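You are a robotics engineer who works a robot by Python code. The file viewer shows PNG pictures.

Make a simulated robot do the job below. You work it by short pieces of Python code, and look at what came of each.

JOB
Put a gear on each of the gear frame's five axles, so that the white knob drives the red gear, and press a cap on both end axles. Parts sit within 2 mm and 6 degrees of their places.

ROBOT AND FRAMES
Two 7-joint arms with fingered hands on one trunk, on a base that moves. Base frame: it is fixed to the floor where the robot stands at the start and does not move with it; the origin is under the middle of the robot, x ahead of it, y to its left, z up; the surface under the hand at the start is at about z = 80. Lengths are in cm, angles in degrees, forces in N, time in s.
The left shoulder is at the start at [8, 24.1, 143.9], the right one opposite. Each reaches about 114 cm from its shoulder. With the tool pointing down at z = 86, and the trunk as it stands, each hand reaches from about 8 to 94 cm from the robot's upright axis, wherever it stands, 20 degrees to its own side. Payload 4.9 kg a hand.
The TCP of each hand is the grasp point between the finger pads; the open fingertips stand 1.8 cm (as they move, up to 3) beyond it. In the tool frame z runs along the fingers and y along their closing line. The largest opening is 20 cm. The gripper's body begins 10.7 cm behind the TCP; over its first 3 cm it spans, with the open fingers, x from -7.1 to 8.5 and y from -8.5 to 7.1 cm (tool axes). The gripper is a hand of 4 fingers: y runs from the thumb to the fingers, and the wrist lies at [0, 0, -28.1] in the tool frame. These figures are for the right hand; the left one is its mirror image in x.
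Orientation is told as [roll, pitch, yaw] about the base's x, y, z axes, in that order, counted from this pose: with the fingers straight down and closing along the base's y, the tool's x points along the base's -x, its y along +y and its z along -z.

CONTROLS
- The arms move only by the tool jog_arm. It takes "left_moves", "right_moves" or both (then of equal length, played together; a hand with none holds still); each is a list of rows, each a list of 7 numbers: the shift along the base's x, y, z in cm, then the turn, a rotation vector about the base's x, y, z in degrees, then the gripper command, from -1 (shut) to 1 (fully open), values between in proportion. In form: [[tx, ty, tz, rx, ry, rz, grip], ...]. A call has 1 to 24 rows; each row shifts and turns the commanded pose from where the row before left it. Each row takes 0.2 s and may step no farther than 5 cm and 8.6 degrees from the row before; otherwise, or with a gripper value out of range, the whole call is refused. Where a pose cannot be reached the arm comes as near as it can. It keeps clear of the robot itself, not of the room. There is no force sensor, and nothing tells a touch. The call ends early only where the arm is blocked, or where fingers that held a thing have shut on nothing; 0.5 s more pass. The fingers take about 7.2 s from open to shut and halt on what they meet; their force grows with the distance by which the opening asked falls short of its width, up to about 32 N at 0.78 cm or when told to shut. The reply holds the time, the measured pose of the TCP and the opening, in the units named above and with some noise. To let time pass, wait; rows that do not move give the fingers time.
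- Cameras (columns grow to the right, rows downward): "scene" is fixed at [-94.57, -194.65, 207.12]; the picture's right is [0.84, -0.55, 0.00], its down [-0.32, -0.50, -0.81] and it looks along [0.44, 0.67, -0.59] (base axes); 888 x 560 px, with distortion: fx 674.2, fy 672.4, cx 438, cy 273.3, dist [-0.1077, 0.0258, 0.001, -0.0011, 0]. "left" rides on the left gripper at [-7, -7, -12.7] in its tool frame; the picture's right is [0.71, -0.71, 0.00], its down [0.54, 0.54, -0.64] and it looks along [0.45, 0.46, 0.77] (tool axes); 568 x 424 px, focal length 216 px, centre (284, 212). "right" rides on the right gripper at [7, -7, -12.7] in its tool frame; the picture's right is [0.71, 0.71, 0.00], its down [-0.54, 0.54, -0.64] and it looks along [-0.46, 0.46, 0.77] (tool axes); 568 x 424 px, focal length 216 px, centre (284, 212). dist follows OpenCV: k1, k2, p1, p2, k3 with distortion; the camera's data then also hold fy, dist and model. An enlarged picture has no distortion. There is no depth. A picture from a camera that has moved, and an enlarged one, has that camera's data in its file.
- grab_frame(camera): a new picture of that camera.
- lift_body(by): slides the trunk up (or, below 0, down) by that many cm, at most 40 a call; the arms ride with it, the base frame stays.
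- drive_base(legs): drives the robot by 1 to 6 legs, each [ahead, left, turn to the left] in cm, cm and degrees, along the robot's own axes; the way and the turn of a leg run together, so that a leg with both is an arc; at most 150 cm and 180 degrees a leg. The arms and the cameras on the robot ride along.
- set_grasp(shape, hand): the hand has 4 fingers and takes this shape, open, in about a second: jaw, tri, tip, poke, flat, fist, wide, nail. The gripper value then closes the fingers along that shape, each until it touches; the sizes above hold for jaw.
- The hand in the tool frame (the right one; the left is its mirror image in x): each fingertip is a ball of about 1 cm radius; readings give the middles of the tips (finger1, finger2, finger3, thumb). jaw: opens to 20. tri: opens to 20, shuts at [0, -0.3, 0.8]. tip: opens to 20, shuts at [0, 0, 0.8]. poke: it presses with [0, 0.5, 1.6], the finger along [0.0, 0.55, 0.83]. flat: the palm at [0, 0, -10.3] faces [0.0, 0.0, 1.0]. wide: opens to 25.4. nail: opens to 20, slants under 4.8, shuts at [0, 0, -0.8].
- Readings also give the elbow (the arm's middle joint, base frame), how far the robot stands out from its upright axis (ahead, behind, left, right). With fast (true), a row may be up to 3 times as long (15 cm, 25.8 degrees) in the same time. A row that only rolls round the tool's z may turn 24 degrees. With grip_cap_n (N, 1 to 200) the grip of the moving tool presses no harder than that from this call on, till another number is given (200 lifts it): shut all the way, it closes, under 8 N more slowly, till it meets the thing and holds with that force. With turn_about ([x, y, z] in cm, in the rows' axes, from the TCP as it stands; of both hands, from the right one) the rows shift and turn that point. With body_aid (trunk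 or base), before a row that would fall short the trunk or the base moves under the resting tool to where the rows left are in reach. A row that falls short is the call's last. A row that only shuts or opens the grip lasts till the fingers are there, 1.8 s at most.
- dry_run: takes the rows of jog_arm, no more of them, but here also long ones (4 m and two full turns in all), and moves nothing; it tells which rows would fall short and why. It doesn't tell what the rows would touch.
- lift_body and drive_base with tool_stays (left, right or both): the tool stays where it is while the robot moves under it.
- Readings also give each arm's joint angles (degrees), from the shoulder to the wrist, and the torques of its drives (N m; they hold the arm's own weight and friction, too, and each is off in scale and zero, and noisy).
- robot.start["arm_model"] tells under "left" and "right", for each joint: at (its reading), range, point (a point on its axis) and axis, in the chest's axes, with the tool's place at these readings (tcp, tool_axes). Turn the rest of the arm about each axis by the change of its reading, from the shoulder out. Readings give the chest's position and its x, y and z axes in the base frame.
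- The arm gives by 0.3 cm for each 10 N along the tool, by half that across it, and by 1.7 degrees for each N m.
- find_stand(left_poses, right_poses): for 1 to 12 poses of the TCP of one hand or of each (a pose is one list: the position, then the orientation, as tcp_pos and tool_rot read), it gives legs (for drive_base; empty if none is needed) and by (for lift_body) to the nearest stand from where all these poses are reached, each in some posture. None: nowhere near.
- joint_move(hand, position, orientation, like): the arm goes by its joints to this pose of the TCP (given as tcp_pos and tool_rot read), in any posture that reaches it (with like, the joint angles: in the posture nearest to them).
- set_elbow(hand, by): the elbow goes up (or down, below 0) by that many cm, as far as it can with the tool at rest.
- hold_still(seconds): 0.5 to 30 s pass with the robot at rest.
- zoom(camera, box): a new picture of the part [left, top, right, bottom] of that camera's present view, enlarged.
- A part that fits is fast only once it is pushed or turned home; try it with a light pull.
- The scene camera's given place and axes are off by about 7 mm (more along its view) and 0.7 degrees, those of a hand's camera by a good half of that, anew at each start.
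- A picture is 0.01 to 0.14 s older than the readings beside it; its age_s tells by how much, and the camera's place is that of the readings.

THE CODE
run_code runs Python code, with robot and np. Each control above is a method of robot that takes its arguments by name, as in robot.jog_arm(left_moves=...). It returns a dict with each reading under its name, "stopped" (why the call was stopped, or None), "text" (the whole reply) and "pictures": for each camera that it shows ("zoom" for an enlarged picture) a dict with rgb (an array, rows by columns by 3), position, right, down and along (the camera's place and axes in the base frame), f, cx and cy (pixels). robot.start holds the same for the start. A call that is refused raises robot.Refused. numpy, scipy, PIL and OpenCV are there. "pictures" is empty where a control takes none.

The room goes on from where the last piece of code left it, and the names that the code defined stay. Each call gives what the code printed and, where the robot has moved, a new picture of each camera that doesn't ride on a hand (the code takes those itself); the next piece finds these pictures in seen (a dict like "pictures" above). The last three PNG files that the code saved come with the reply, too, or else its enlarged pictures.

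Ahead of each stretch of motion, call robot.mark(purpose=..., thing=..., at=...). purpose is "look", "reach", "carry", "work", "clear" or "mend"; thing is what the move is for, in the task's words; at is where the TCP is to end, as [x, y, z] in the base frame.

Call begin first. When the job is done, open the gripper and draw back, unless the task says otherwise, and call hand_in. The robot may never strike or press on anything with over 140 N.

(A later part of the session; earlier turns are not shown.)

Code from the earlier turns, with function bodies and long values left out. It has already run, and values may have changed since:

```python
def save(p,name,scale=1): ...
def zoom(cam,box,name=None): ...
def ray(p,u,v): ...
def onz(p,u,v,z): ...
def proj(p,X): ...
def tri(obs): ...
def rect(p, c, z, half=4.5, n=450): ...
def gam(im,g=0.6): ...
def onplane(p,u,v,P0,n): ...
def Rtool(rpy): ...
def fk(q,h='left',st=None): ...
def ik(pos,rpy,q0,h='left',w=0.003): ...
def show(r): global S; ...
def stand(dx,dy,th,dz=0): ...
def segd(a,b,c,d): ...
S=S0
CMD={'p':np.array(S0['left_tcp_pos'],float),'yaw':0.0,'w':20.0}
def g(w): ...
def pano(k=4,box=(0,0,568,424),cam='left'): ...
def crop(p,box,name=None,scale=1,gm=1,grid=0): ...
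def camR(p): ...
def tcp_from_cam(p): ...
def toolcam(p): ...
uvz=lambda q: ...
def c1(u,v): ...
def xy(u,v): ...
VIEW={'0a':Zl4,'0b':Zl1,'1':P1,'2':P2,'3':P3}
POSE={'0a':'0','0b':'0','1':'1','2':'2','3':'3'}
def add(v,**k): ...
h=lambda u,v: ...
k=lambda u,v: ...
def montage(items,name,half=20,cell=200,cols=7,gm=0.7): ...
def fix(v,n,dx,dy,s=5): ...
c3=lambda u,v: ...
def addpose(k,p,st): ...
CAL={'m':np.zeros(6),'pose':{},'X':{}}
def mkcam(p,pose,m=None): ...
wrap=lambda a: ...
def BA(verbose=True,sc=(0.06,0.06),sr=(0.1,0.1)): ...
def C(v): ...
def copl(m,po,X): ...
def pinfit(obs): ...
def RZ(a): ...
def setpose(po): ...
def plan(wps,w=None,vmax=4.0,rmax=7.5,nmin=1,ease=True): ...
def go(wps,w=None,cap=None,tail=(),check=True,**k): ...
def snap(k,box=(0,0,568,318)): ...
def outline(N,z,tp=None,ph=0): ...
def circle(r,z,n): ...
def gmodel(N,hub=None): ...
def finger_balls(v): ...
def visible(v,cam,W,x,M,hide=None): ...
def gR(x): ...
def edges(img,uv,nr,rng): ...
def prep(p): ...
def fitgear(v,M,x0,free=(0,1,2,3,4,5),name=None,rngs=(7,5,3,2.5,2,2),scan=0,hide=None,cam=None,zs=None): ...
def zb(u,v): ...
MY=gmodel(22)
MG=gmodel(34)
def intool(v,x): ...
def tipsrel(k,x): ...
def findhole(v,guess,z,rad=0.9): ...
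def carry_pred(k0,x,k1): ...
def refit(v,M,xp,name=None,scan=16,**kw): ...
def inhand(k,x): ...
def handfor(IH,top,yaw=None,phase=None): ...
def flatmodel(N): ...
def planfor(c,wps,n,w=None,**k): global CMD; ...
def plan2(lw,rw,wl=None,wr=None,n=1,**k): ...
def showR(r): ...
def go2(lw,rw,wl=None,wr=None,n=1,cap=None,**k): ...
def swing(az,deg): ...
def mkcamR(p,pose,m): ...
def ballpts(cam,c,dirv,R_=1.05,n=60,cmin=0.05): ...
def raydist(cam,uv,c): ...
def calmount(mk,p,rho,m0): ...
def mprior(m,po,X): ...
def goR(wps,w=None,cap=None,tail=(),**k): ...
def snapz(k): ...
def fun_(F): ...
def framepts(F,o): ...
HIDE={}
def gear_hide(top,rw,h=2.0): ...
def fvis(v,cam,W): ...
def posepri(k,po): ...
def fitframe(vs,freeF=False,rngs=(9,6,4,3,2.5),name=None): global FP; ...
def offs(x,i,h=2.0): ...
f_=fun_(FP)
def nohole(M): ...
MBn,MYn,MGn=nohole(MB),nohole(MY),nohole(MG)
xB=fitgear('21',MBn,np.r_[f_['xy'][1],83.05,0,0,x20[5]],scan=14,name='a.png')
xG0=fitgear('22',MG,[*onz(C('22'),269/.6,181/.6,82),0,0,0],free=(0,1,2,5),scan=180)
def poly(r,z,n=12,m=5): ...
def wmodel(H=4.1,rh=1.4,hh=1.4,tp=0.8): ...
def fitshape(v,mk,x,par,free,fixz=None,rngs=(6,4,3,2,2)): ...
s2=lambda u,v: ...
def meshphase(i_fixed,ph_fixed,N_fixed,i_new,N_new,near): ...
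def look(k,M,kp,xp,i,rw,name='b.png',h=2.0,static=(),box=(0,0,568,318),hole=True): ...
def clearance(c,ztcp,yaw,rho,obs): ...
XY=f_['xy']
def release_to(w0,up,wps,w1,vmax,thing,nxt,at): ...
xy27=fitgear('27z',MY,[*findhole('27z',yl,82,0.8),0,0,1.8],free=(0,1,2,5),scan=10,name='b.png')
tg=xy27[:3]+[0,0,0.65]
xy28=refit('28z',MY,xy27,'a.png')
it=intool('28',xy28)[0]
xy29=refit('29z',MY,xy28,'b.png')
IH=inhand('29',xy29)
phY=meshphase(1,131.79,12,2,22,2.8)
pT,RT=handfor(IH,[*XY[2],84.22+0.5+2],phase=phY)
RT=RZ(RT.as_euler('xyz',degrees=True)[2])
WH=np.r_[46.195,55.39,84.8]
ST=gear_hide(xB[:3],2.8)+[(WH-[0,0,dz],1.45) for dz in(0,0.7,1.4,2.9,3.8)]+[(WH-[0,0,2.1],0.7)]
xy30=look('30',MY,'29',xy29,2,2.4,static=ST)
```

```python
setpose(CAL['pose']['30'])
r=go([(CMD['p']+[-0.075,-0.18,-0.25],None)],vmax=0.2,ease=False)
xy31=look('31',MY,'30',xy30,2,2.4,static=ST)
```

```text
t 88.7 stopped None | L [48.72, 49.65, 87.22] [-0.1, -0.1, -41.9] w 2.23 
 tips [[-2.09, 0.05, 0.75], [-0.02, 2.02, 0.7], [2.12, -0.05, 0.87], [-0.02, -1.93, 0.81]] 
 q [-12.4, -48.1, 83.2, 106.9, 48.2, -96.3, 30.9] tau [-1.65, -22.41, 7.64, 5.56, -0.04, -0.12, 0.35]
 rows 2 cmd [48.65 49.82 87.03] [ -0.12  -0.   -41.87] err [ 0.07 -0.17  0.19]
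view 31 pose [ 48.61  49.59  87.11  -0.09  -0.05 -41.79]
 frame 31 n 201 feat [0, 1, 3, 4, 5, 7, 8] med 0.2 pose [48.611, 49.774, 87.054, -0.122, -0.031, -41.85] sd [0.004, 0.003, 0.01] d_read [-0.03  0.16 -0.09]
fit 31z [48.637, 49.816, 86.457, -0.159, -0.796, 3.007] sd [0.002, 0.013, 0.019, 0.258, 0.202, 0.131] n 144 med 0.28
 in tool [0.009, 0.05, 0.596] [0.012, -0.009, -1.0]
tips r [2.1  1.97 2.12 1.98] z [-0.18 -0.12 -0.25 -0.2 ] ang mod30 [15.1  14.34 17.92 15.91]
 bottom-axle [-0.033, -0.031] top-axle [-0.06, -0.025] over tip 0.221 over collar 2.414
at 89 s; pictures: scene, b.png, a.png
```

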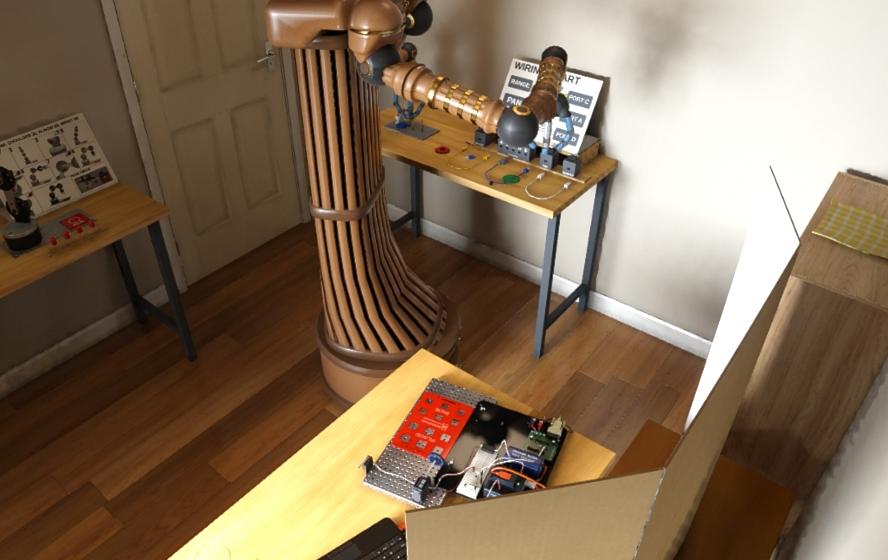

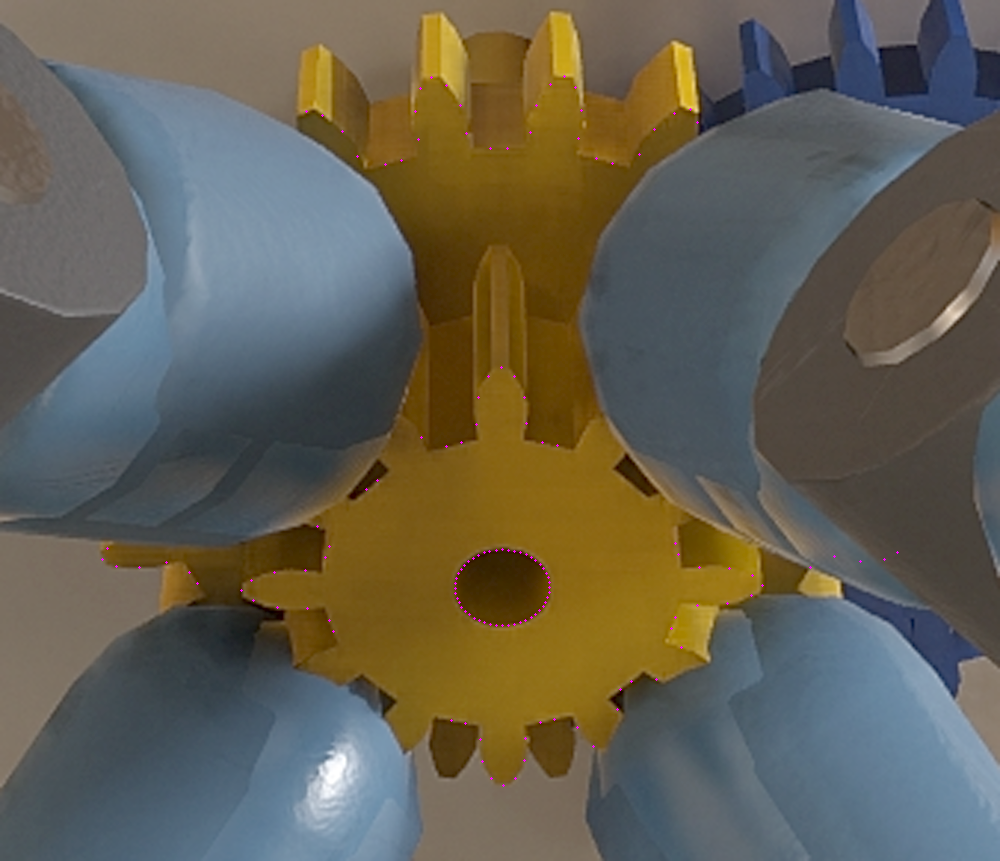

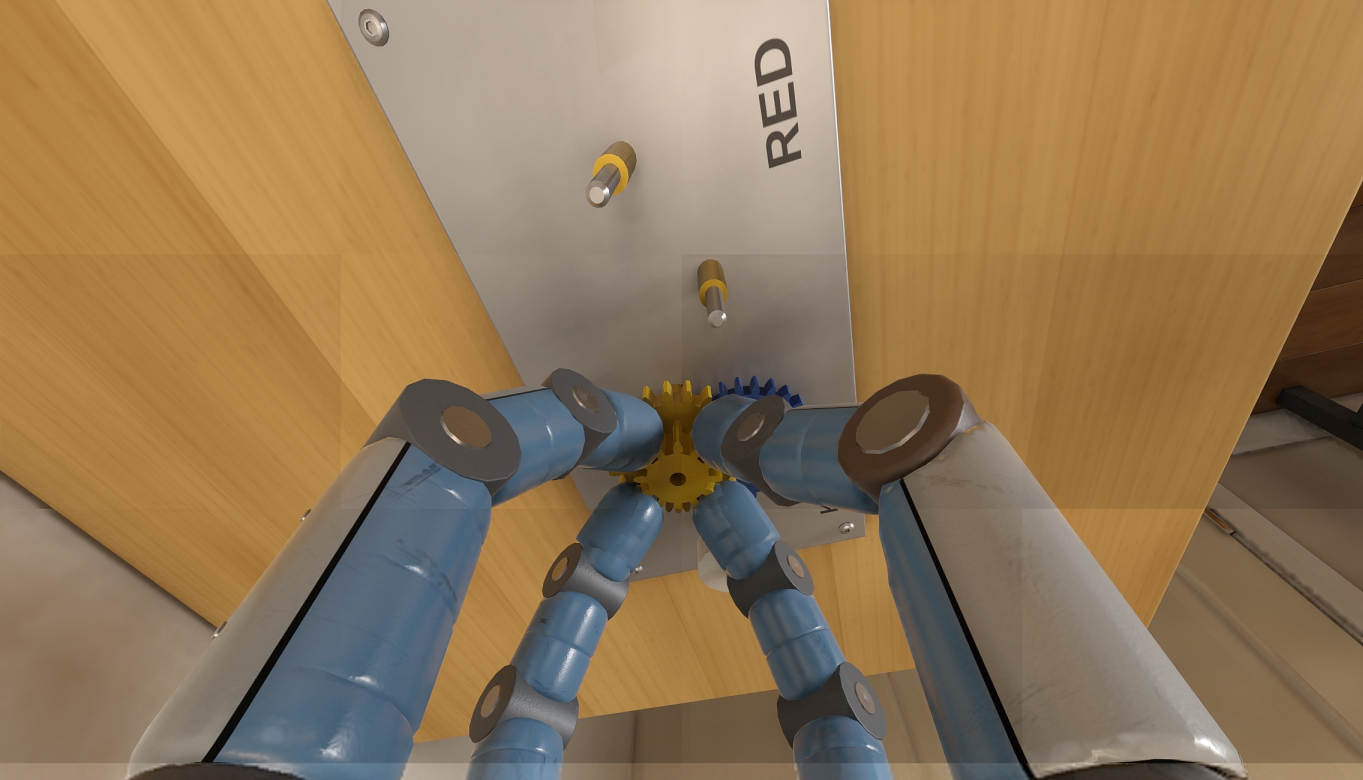

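```python
setpose(CAL['pose']['31']);d=np.array([0.04,0.04])
r=go([(CMD['p']+[*d,-0.12],None),(CMD['p']+[*d,-0.62],None)],vmax=0.22,ease=False)
xy32=look('32',MY,'31',xy31,2,2.4,static=ST)
bt=offs(xy32,2)
if bt[2]-f_['tz'][2]<-0.28 and abs(xy32[3:5]).max()<2.5:
    r=go([(CMD['p']+[0,0,-(bt[2]-82.0-0.27)],None)],vmax=0.4)
    xy33=look('33',MYn,'32',xy32,2,2.4,static=ST,hole=False)
    Zs8=zoom('scene',[380,100,450,144],'c.png')
```

```text
t 89.6 stopped None | L [48.76, 49.82, 86.49] [-0.2, 0.0, -41.9] w 2.24 
 tips [[-2.09, 0.05, 0.75], [-0.02, 2.02, 0.7], [2.0, 0.01, 0.81], [-0.02, -1.93, 0.81]] 
 q [-12.6, -47.9, 83.0, 106.1, 47.9, -95.8, 30.6] tau [-1.42, -22.4, 8.41, 6.0, 0.07, 0.48, 0.34]
 rows 3 cmd [48.65 49.81 86.43] [ -0.12  -0.03 -41.85] err [0.11 0.01 0.06]
view 32 pose [ 48.62  49.83  86.53  -0.18   0.07 -41.91]
 frame 32 n 214 feat [0, 1, 3, 4, 5, 7, 8] med 0.22 pose [48.673, 49.833, 86.448, -0.199, 0.008, -41.879] sd [0.003, 0.003, 0.009] d_read [ 0.01  0.01 -0.07]
fit 32z [48.695, 49.868, 85.858, -0.124, -0.579, 3.016] sd [0.002, 0.013, 0.019, 0.277, 0.219, 0.151] n 138 med 0.29
 in tool [0.007, 0.043, 0.59] [0.009, -0.009, -1.0]
tips r [2.1  1.98 2.   1.97] z [-0.18 -0.13 -0.2  -0.2 ] ang mod30 [15.26 14.36 16.1  15.83]
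 bottom-axle [0.018, 0.022] top-axle [-0.002, 0.027] over tip -0.379 over collar 1.815
 bottom-axle [0.018, 0.022] top-axle [-0.002, 0.027] over tip -0.379 over collar 1.815
t 90.8 stopped None | L [48.77, 49.79, 84.83] [-0.2, 0.0, -41.9] w 2.26 
 tips [[-2.09, 0.05, 0.75], [-0.09, 2.15, 0.65], [2.0, 0.01, 0.81], [-0.02, -1.93, 0.81]] 
 q [-12.3, -47.2, 81.9, 104.7, 46.9, -94.1, 29.9] tau [-0.44, -22.53, 7.28, 6.42, 0.11, -0.22, 0.35]
 rows 5 cmd [48.65 49.81 84.85] [ -0.12  -0.03 -41.85] err [ 0.12 -0.02 -0.02]
view 33 pose [ 48.69  49.82  84.87  -0.19   0.06 -41.95]
 frame 33 n 217 feat [0, 1, 3, 4, 5, 7, 8] med 0.21 pose [48.642, 49.835, 84.796, -0.176, 0.026, -41.891] sd [0.003, 0.002, 0.006] d_read [-0.07  0.02 -0.06]
fit 33z [48.689, 49.842, 84.208, 0.64, -0.351, 1.86] sd [0.003, 0.014, 0.02, 0.237, 0.225, 0.129] n 99 med 0.27
 in tool [-0.031, 0.038, 0.588] [-0.002, -0.015, -1.0]
 bottom-axle [0.004, 0.023] top-axle [-0.008, 0.0] over tip -2.028 over collar 0.165
at 91 s; pictures: scene, b.png, a.png, c.png
```

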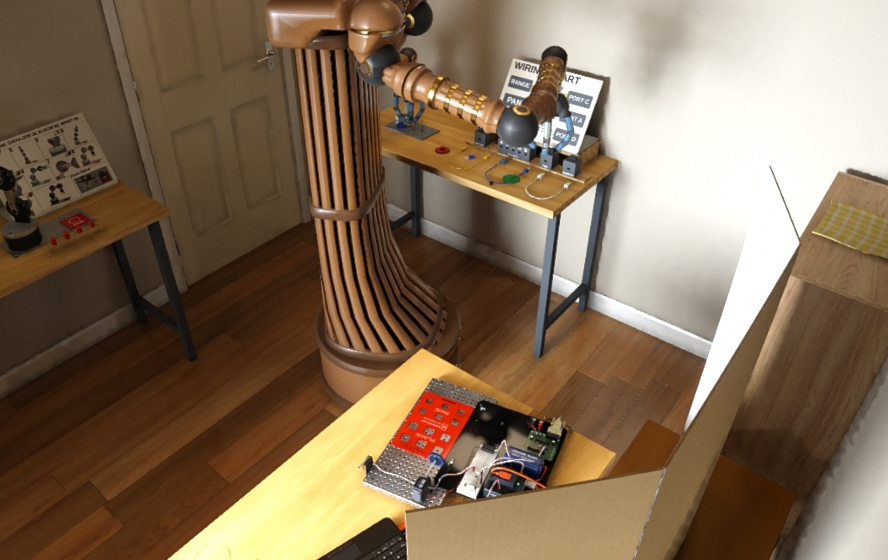

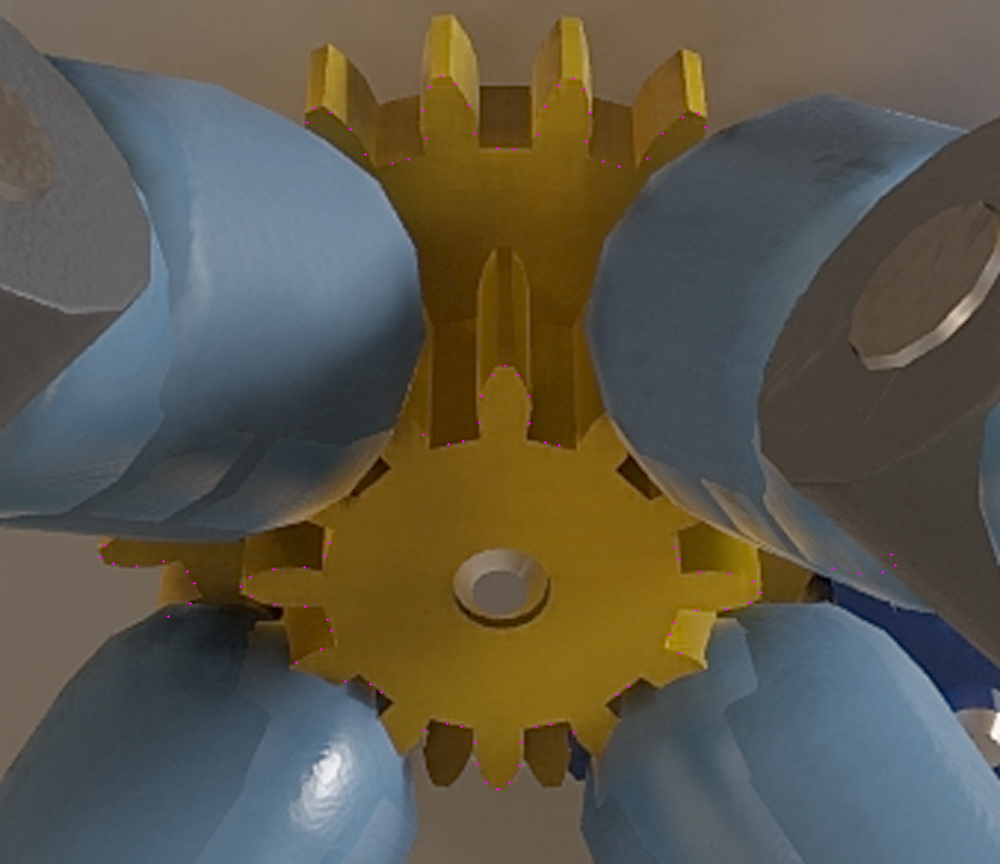

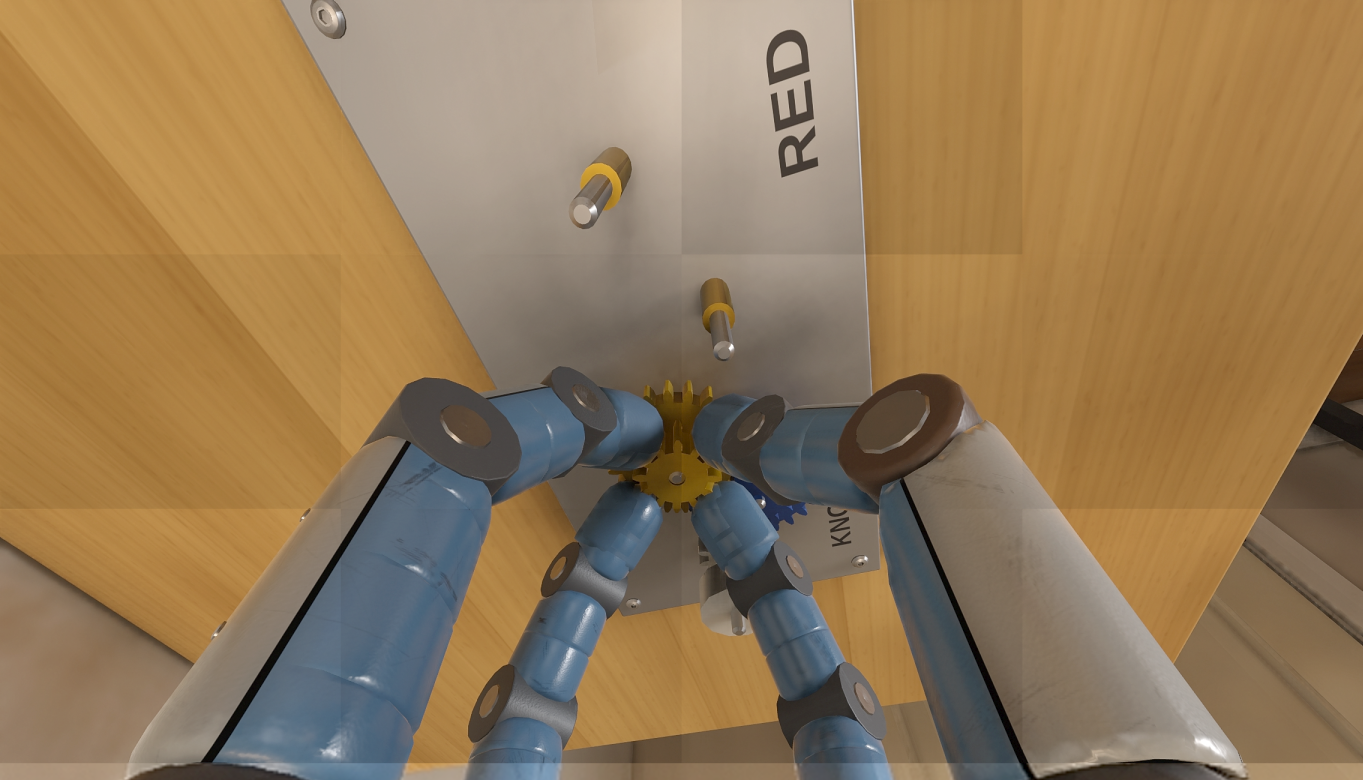

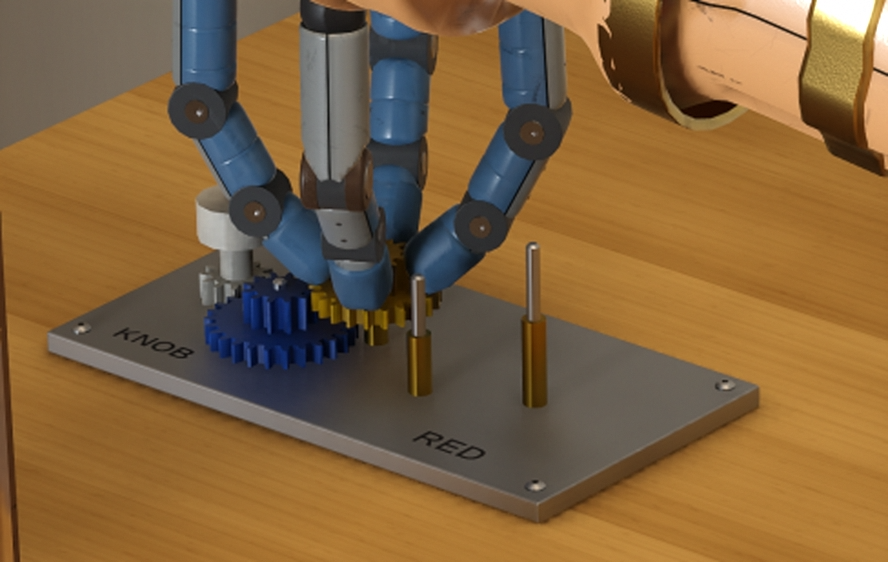

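```python
release_to(2.8,5,None,None,None,'yellow gear',None,None)
P34=snap('34');HIDE['34']=ST+gear_hide(np.r_[XY[2],84.0],2.4);fitframe(['34'],rngs=(10,7,4,3,2))
xY=fitgear('34',MYn,np.r_[XY[2],84.0,0,0,2.5],scan=14,name='b.png');offs(xY,2)
xB34=fitgear('34',MBn,xB,scan=8,hide=gear_hide(xY[:3],2.4))
crop(P34,(850,400,1500,900),'a.png',2,0.7)
Zs8=zoom('scene',[380,100,450,144],'c.png')
obs={'knob':(XY[0],1.4,84.8),'ax1':(XY[0],.25,85.75),'yel':(XY[2],1.38,84.0),'ax3':(XY[2],.25,84.25),'ax5':(XY[4],.25,86.85)}
for yaw in range(-120,-30,6): print(yaw,clearance(XY[3],85.6,yaw,2.05,obs),clearance(XY[3],85.6,yaw,2.5,obs))
print(xG0[5])
for gy in(-36.7,-66.7,-96.7,-126.7):
    ph=meshphase(2,xY[5],12,3,34,xG0[5]+(-88-gy));print(gy,'place yaw',gy+ph-xG0[5],ph)
```

```text
t 92.5 stopped None | L [48.75, 49.78, 89.91] [-0.1, 0.0, -41.9] w 2.76 
 tips [[-2.24, -0.05, 0.82], [-0.03, 2.27, 0.8], [2.22, 0.02, 0.85], [0.03, -2.34, 0.78]] 
 q [-12.9, -49.3, 85.3, 109.1, 50.0, -98.9, 31.8] tau [-1.1, -22.63, 8.18, 5.78, 0.11, 0.07, 0.33]
view 34 pose [ 48.62  49.86  89.8   -0.07   0.01 -41.9 ]
 frame 34 n 201 feat [2, 3, 4, 5, 7] med 0.17 pose [48.612, 49.87, 89.835, -0.081, 0.012, -41.921] sd [0.005, 0.005, 0.012] d_read [-0.05  0.04 -0.  ]
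fit 34 [48.7, 49.839, 83.955, -0.034, 0.258, 3.503] sd [0.003, 0.012, 0.024, 0.198, 0.174, 0.085] n 212 med 0.25
 bottom-axle [-0.006, -0.004] top-axle [0.003, -0.003] over tip -2.282 over collar -0.088
fit 34 [45.793, 51.581, 82.963, -0.542, -0.196, 131.829] sd [0.037, 0.07, 0.167, 1.339, 1.293, 0.387] n 44 med 0.32
-120 {'knob': 5.13, 'ax1': 5.97, 'yel': 0.49, 'ax3': 1.13, 'ax5': -0.26} {'knob': 4.92, 'ax1': 5.8, 'yel': 0.25, 'ax3': 0.92, 'ax5': -0.22}
-114 {'knob': 4.79, 'ax1': 5.56, 'yel': 0.4, 'ax3': 0.97, 'ax5': 0.17} {'knob': 4.53, 'ax1': 5.35, 'yel': 0.14, 'ax3': 0.73, 'ax5': 0.2}
-108 {'knob': 4.48, 'ax1': 5.19, 'yel': 0.35, 'ax3': 0.86, 'ax5': 0.58} {'knob': 4.19, 'ax1': 4.95, 'yel': 0.08, 'ax3': 0.6, 'ax5': 0.61}
-102 {'knob': 4.21, 'ax1': 4.85, 'yel': 0.33, 'ax3': 0.82, 'ax5': 0.97} {'knob': 3.9, 'ax1': 4.59, 'yel': 0.06, 'ax3': 0.55, 'ax5': 1.01}
-96 {'knob': 4.0, 'ax1': 4.59, 'yel': 0.34, 'ax3': 0.85, 'ax5': 1.34} {'knob': 3.66, 'ax1': 4.3, 'yel': 0.07, 'ax3': 0.58, 'ax5': 1.38}
-90 {'knob': 3.86, 'ax1': 4.41, 'yel': 0.39, 'ax3': 0.94, 'ax5': 1.53} {'knob': 3.5, 'ax1': 4.1, 'yel': 0.13, 'ax3': 0.69, 'ax5': 1.57}
-84 {'knob': 3.78, 'ax1': 4.31, 'yel': 0.47, 'ax3': 1.09, 'ax5': 1.17} {'knob': 3.41, 'ax1': 3.99, 'yel': 0.22, 'ax3': 0.87, 'ax5': 1.21}
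-78 {'knob': 3.79, 'ax1': 4.31, 'yel': 0.58, 'ax3': 1.29, 'ax5': 0.79} {'knob': 3.42, 'ax1': 3.99, 'yel': 0.36, 'ax3': 1.1, 'ax5': 0.83}
-72 {'knob': 3.86, 'ax1': 4.41, 'yel': 0.73, 'ax3': 1.52, 'ax5': 0.39} {'knob': 3.5, 'ax1': 4.1, 'yel': 0.53, 'ax3': 1.36, 'ax5': 0.43}
-66 {'knob': 4.01, 'ax1': 4.6, 'yel': 0.9, 'ax3': 1.76, 'ax5': -0.03} {'knob': 3.67, 'ax1': 4.31, 'yel': 0.74, 'ax3': 1.64, 'ax5': 0.01}
-60 {'knob': 4.23, 'ax1': 4.87, 'yel': 1.09, 'ax3': 2.02, 'ax5': -0.46} {'knob': 3.91, 'ax1': 4.6, 'yel': 0.96, 'ax3': 1.93, 'ax5': -0.42}
-54 {'knob': 4.49, 'ax1': 5.2, 'yel': 1.13, 'ax3': 2.07, 'ax5': -0.89} {'knob': 4.2, 'ax1': 4.96, 'yel': 1.0, 'ax3': 1.99, 'ax5': -0.86}
-48 {'knob': 4.8, 'ax1': 5.58, 'yel': 0.94, 'ax3': 1.82, 'ax5': -1.2} {'knob': 4.55, 'ax1': 5.37, 'yel': 0.78, 'ax3': 1.7, 'ax5': -1.18}
-42 {'knob': 5.15, 'ax1': 5.99, 'yel': 0.76, 'ax3': 1.57, 'ax5': -1.11} {'knob': 4.94, 'ax1': 5.82, 'yel': 0.57, 'ax3': 1.42, 'ax5': -1.1}
-36 {'knob': 5.5, 'ax1': 6.4, 'yel': 0.61, 'ax3': 1.34, 'ax5': -0.69} {'knob': 5.34, 'ax1': 6.26, 'yel': 0.39, 'ax3': 1.15, 'ax5': -0.66}
-51.70827410630876
-36.7 place yaw -86.30414771656564 -101.3124218228744
-66.7 place yaw -84.53944183421271 -69.54771594052147
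-96.7 place yaw -82.77473595185978 -37.783010058168536
-126.7 place yaw -91.5982653636245 -16.606539469933246
at 93 s; pictures: scene, b.png, a.png, c.png
```

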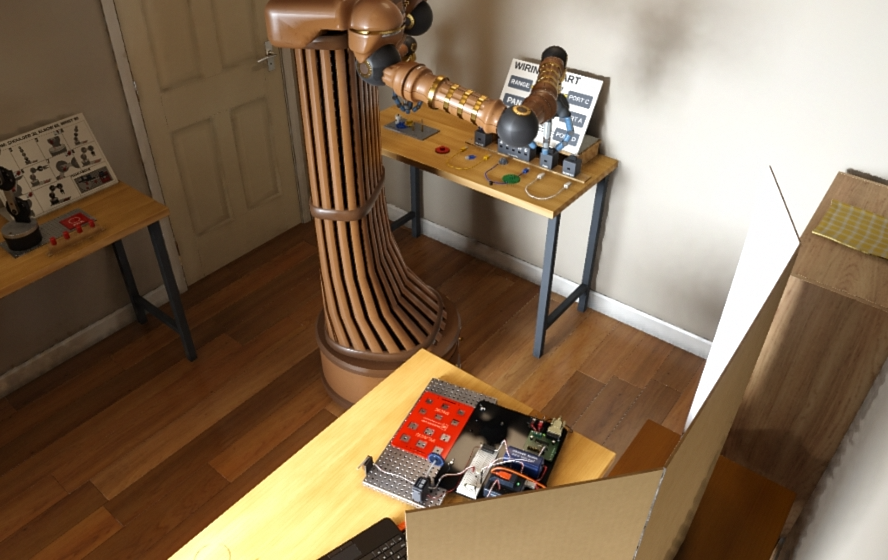

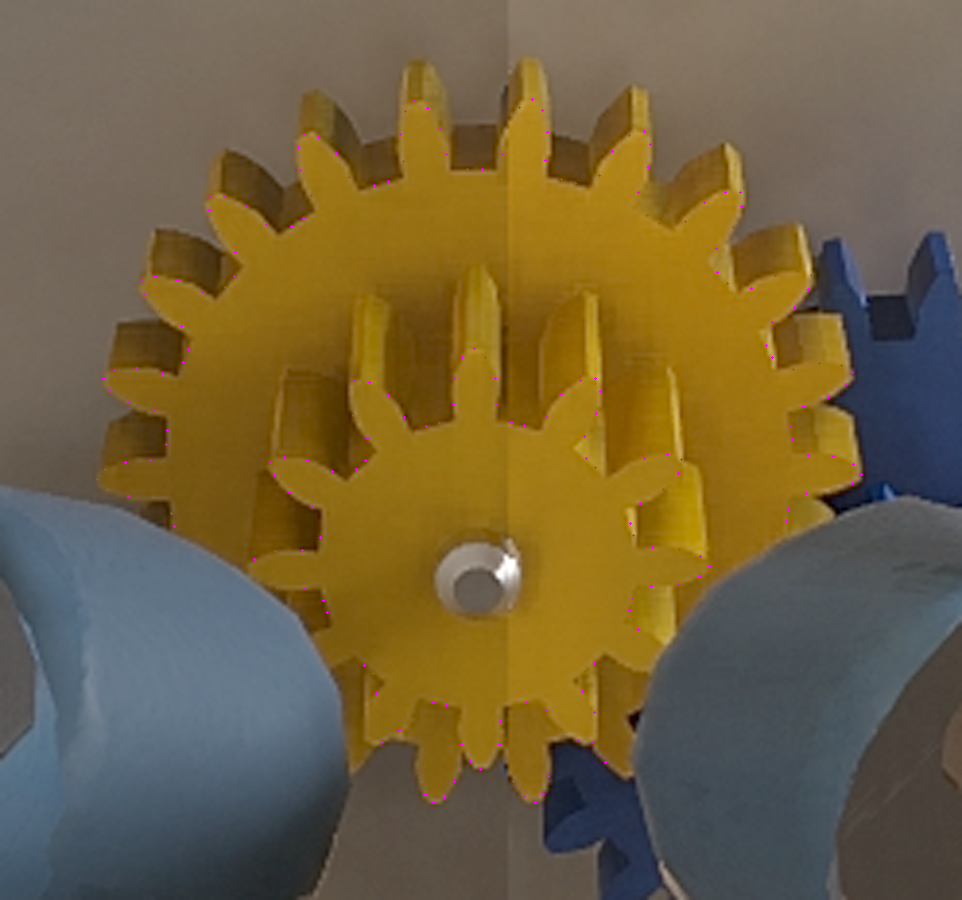

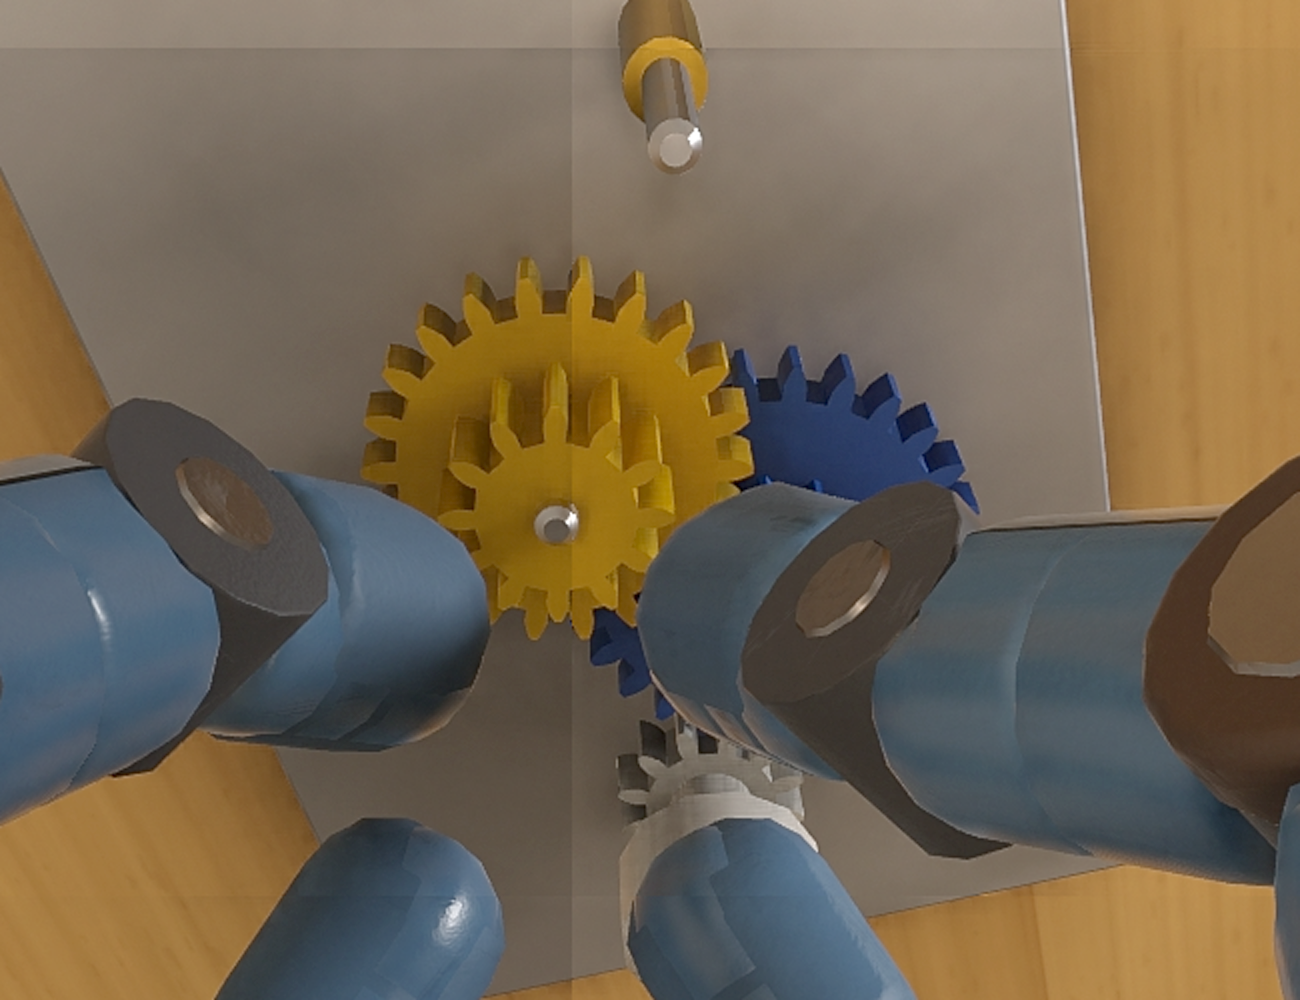

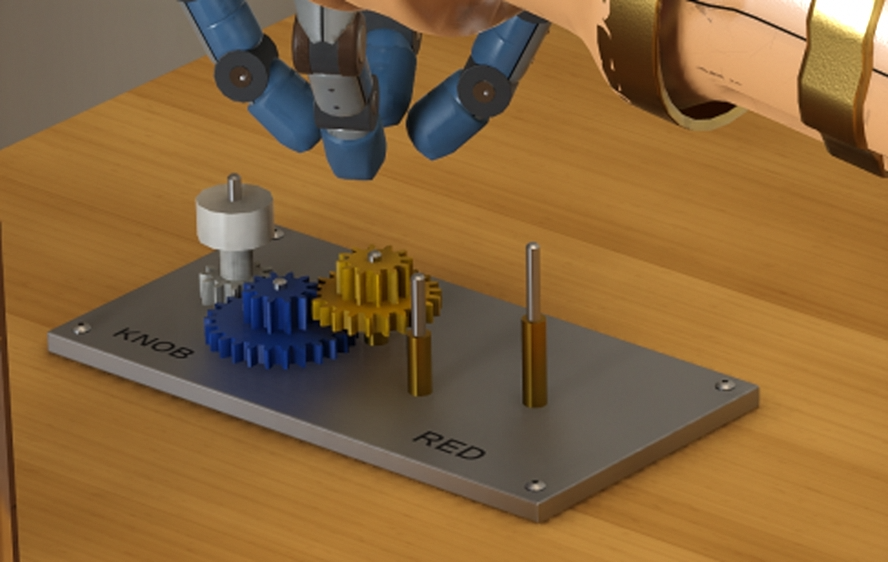

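```python
robot.mark(purpose='reach',thing='green gear',at=[57.05,-13.6,82.6])
setpose(CAL['pose']['34'])
r=go([((49.5,43,91),RZ(-45)),((56.4,-9,87.5),RZ(-66.7)),((*xG0[:2],84.6),None)],3.0,vmax=[3,4.2,2])
P35=snap('35');crop(P35,(0,0,2272,1300),'a.png',0.6,0.8)
xg35=fitgear('35',MG,[*findhole('35z',xG0,82,0.8),0,0,xG0[5]],free=(0,1,2,5),scan=10,name='b.png');tipsrel('35',xg35)
```

```text
t 96.8 stopped None | L [57.22, -13.72, 84.75] [0.1, -0.1, -66.7] w 3.0 
 tips [[-2.54, -0.08, 0.81], [0.01, 2.33, 0.81], [2.36, 0.02, 0.82], [-0.05, -2.46, 0.77]] 
 q [-60.7, -20.4, 59.9, 123.9, 18.9, -111.8, 76.3] tau [-0.52, -3.73, 2.43, 7.87, 0.08, 0.09, 0.3]
 rows 19 cmd [ 57.04 -13.59  84.6 ] [  0.    0.  -66.7] err [ 0.18 -0.13  0.15]
view 35 pose [ 57.2  -13.79  84.64   0.13  -0.06 -66.77]
fit 35 [57.12, -13.588, 81.953, 0.0, 0.0, -51.674] sd [0.003, 0.007, 0.012, 0.044] n 280 med 0.28
tips r [2.76 2.34 2.14 2.48] z [1.88 1.88 1.87 1.91] ang mod30 [13.21  9.79 14.41 21.12]
at 97 s; pictures: scene, a.png, b.png
```

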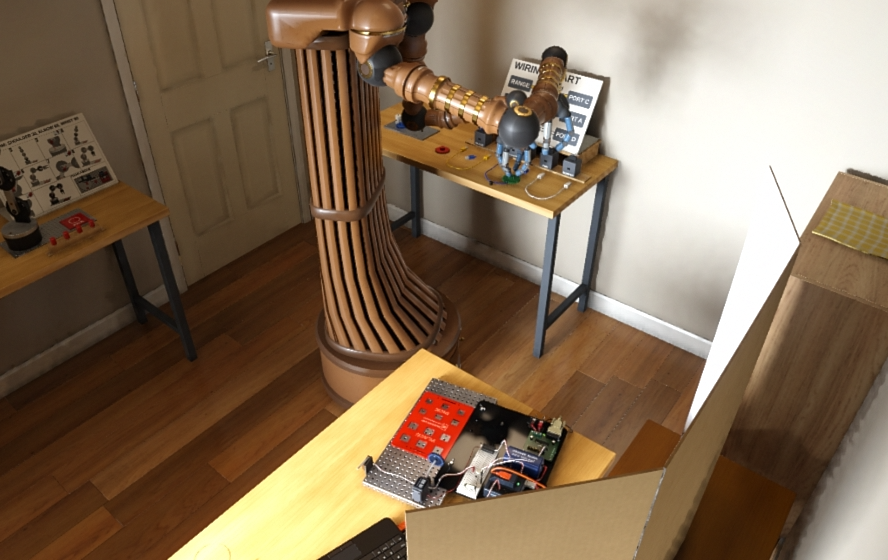

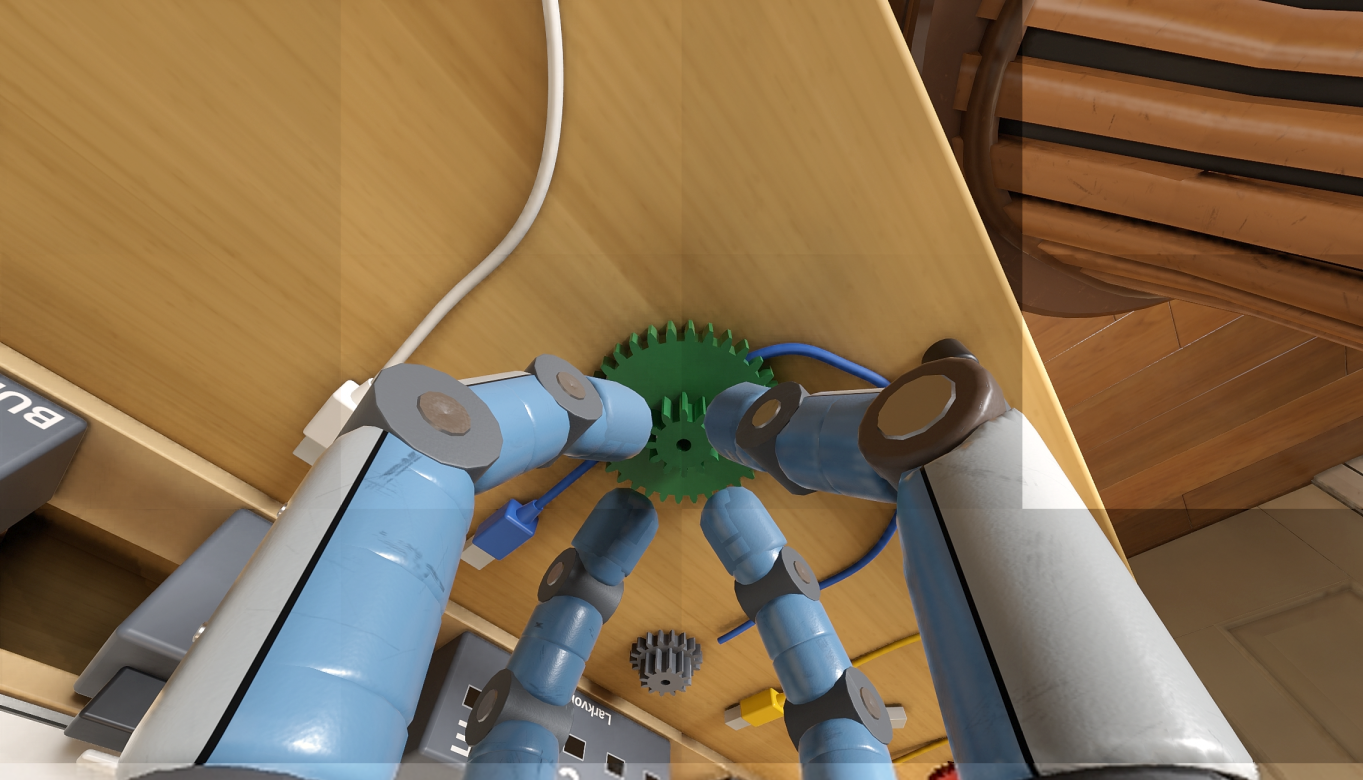

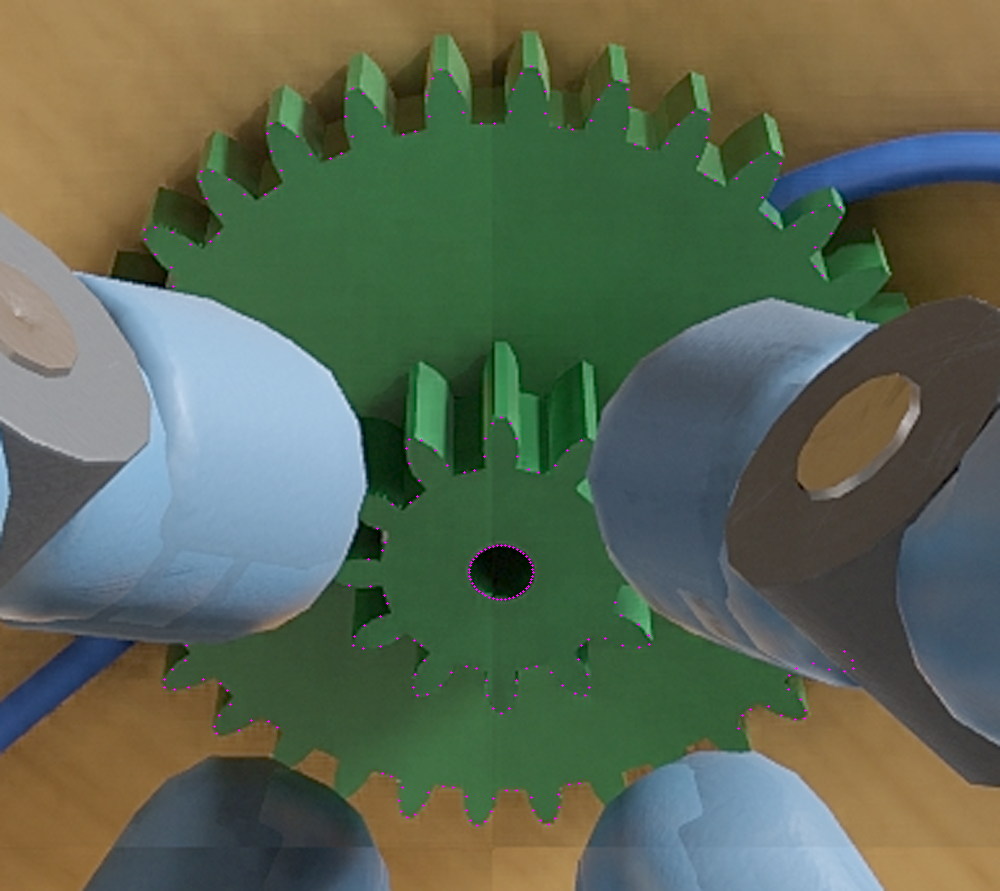

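```python
def snapz(k):
    p=zoom('left',[217,125,351,225]);p['S']=dict(S);VIEW[k]=p;POSE[k]=k;VIEW[k+'z']=p;POSE[k+'z']=k
    t,e_=tcp_from_cam(p);CAL['pose'][k]=np.r_[0.6*t+0.4*np.array(S['left_tcp_pos']),e_+0.4*wrap(np.array(S['left_tool_rot'])-e_)]
    print('view',k,'pose',CAL['pose'][k]);return p
setpose(CAL['pose']['35'])
tg=xg35[:3]+[0,0,0.62]
r=go([(tg+[0,0,1.2],None),(tg,None)],3.3,vmax=0.7,cap=7)
snapz('36');xg36=refit('36z',MG,xg35,'a.png')
it=intool('36',xg36)[0]
if 0.56<it[2]<0.85 and np.linalg.norm(it[:2])<0.2:
    dz=min(0,0.62-it[2])
    r=go([(CMD['p']+[0,0,dz],None)],tail=(0,),cap=7)
    snapz('37');xg37=refit('37z',MG,xg36,'b.png')
```

```text
t 97.9 stopped None | L [57.14, -13.51, 82.78] [0.1, -0.1, -66.7] w 3.34 
 tips [[-2.58, -0.02, 0.8], [0.04, 2.57, 0.83], [2.56, -0.02, 0.77], [-0.06, -2.64, 0.85]] 
 q [-59.2, -21.6, 57.4, 121.9, 18.9, -108.5, 76.6] tau [0.21, -4.59, 2.25, 8.17, 0.11, 0.06, 0.37]
 rows 4 cmd [ 57.12 -13.59  82.57] [  0.13  -0.06 -66.77] err [0.02 0.08 0.21]
view 36 pose [ 57.18 -13.47  82.65   0.21  -0.12 -66.64]
fit 36z [57.127, -13.525, 81.999, -0.059, -0.031, -51.586] sd [0.003, 0.007, 0.011, 0.078, 0.087, 0.046] n 298 med 0.27
 in tool [-0.032, -0.073, 0.654] [-0.001, 0.004, -1.0]
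tips r [2.55 2.64 2.59 2.57] z [-0.14 -0.17 -0.12 -0.2 ] ang mod30 [16.14 16.49 13.77 15.58]
t 99.5 stopped None | L [57.12, -13.51, 82.76] [0.1, -0.2, -66.7] w 2.2 
 tips [[-2.1, 0.02, 0.91], [0.02, 2.09, 0.71], [2.0, 0.04, 0.85], [0.08, -2.08, 0.78]] 
 q [-59.1, -21.6, 57.3, 121.9, 19.0, -108.4, 76.6] tau [-0.63, -4.54, 2.7, 7.99, -0.17, -0.08, 0.32]
 rows 2 cmd [ 57.12 -13.59  82.54] [  0.13  -0.06 -66.77] err [-0.    0.08  0.22]
view 37 pose [ 57.16 -13.47  82.64   0.2   -0.18 -66.65]
fit 37z [57.19, -13.538, 82.039, -0.07, -0.108, -51.572] sd [0.004, 0.008, 0.013, 0.104, 0.105, 0.052] n 236 med 0.31
 in tool [-0.076, -0.002, 0.596] [-0.001, 0.002, -1.0]
tips r [2.02 2.09 2.08 2.08] z [-0.31 -0.11 -0.26 -0.19] ang mod30 [15.58 17.55 13.74 10.64]
at 99 s; pictures: scene, a.png, b.png
```

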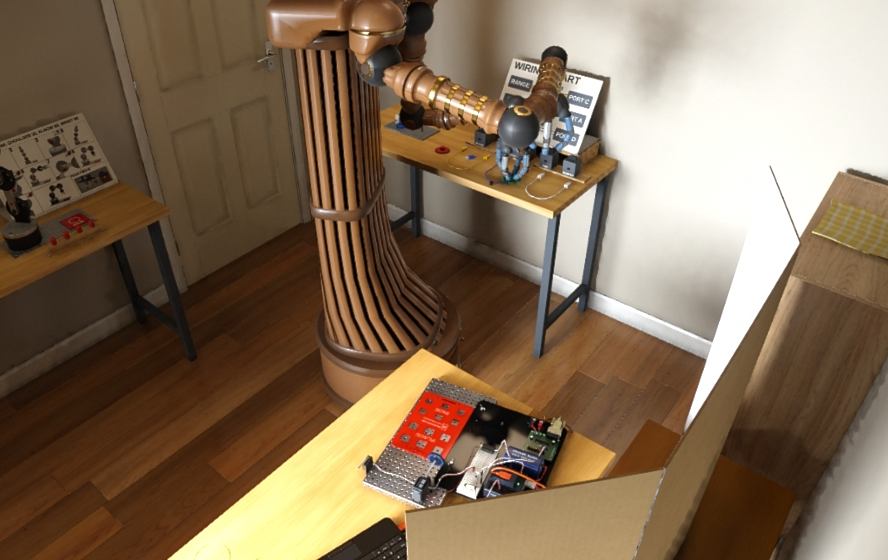

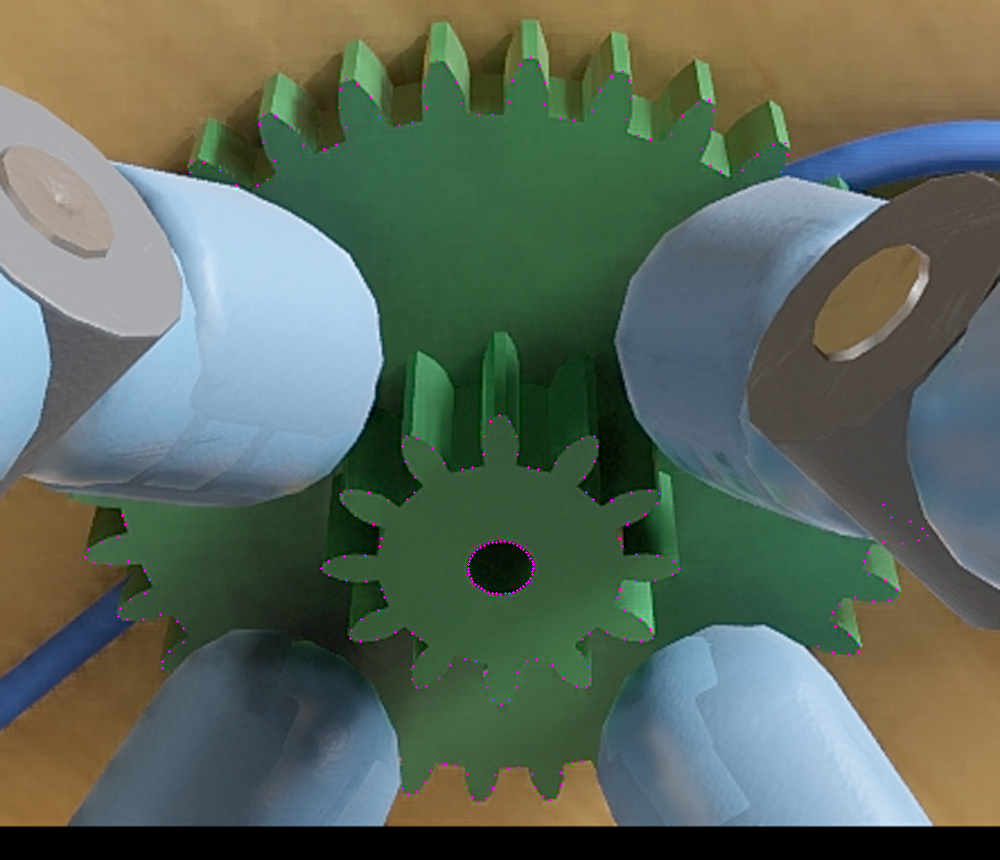

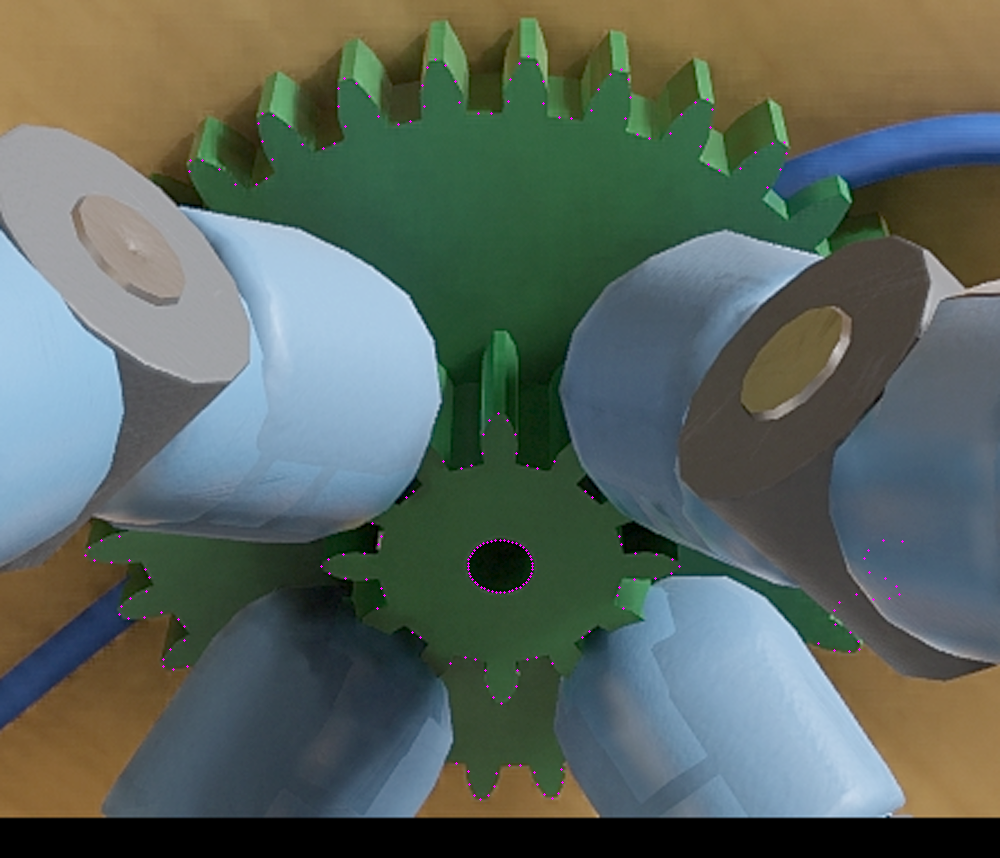

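```python
robot.mark(purpose='carry',thing='green gear',at=[47.8,45.3,85.6])
setpose(CAL['pose']['37'])
r=go([(CMD['p']+[0,0,1.0],None),(CMD['p']+[0,0.5,2.8],None)],vmax=[0.7,1.3])
P38=snap('38');xg38=refit('38',MG,carry_pred('37',xg37,'38'));crop(P38,(0,0,2272,1300),'a.png',0.6,0.8)
Zs9=zoom('scene',[475,155,535,193],'c.png')
```

```text
t 100.7 stopped None | L [57.18, -12.93, 85.43] [0.1, -0.3, -66.8] w 2.19 
 tips [[-2.1, 0.02, 0.91], [0.02, 2.09, 0.71], [2.0, 0.04, 0.85], [0.08, -2.08, 0.78]] 
 q [-59.8, -21.3, 59.7, 125.2, 19.7, -112.3, 76.3] tau [-1.1, -4.4, 2.59, 8.45, -0.07, -0.04, 0.37]
 rows 4 cmd [ 57.16 -12.97  85.44] [  0.2   -0.18 -66.65] err [ 0.02  0.04 -0.01]
view 38 pose [ 57.06 -12.96  85.33   0.14  -0.14 -66.77]
fit 38 [57.087, -13.021, 84.71, 0.277, -0.955, -51.822] sd [0.004, 0.007, 0.012, 0.112, 0.12, 0.056] n 236 med 0.26
 in tool [-0.067, -0.003, 0.625] [-0.0, -0.015, -1.0]
tips r [2.03 2.09 2.07 2.08] z [-0.29 -0.12 -0.23 -0.12] ang mod30 [15.58 17.42 13.95 11.02]
at 101 s; pictures: scene, a.png, c.png
```

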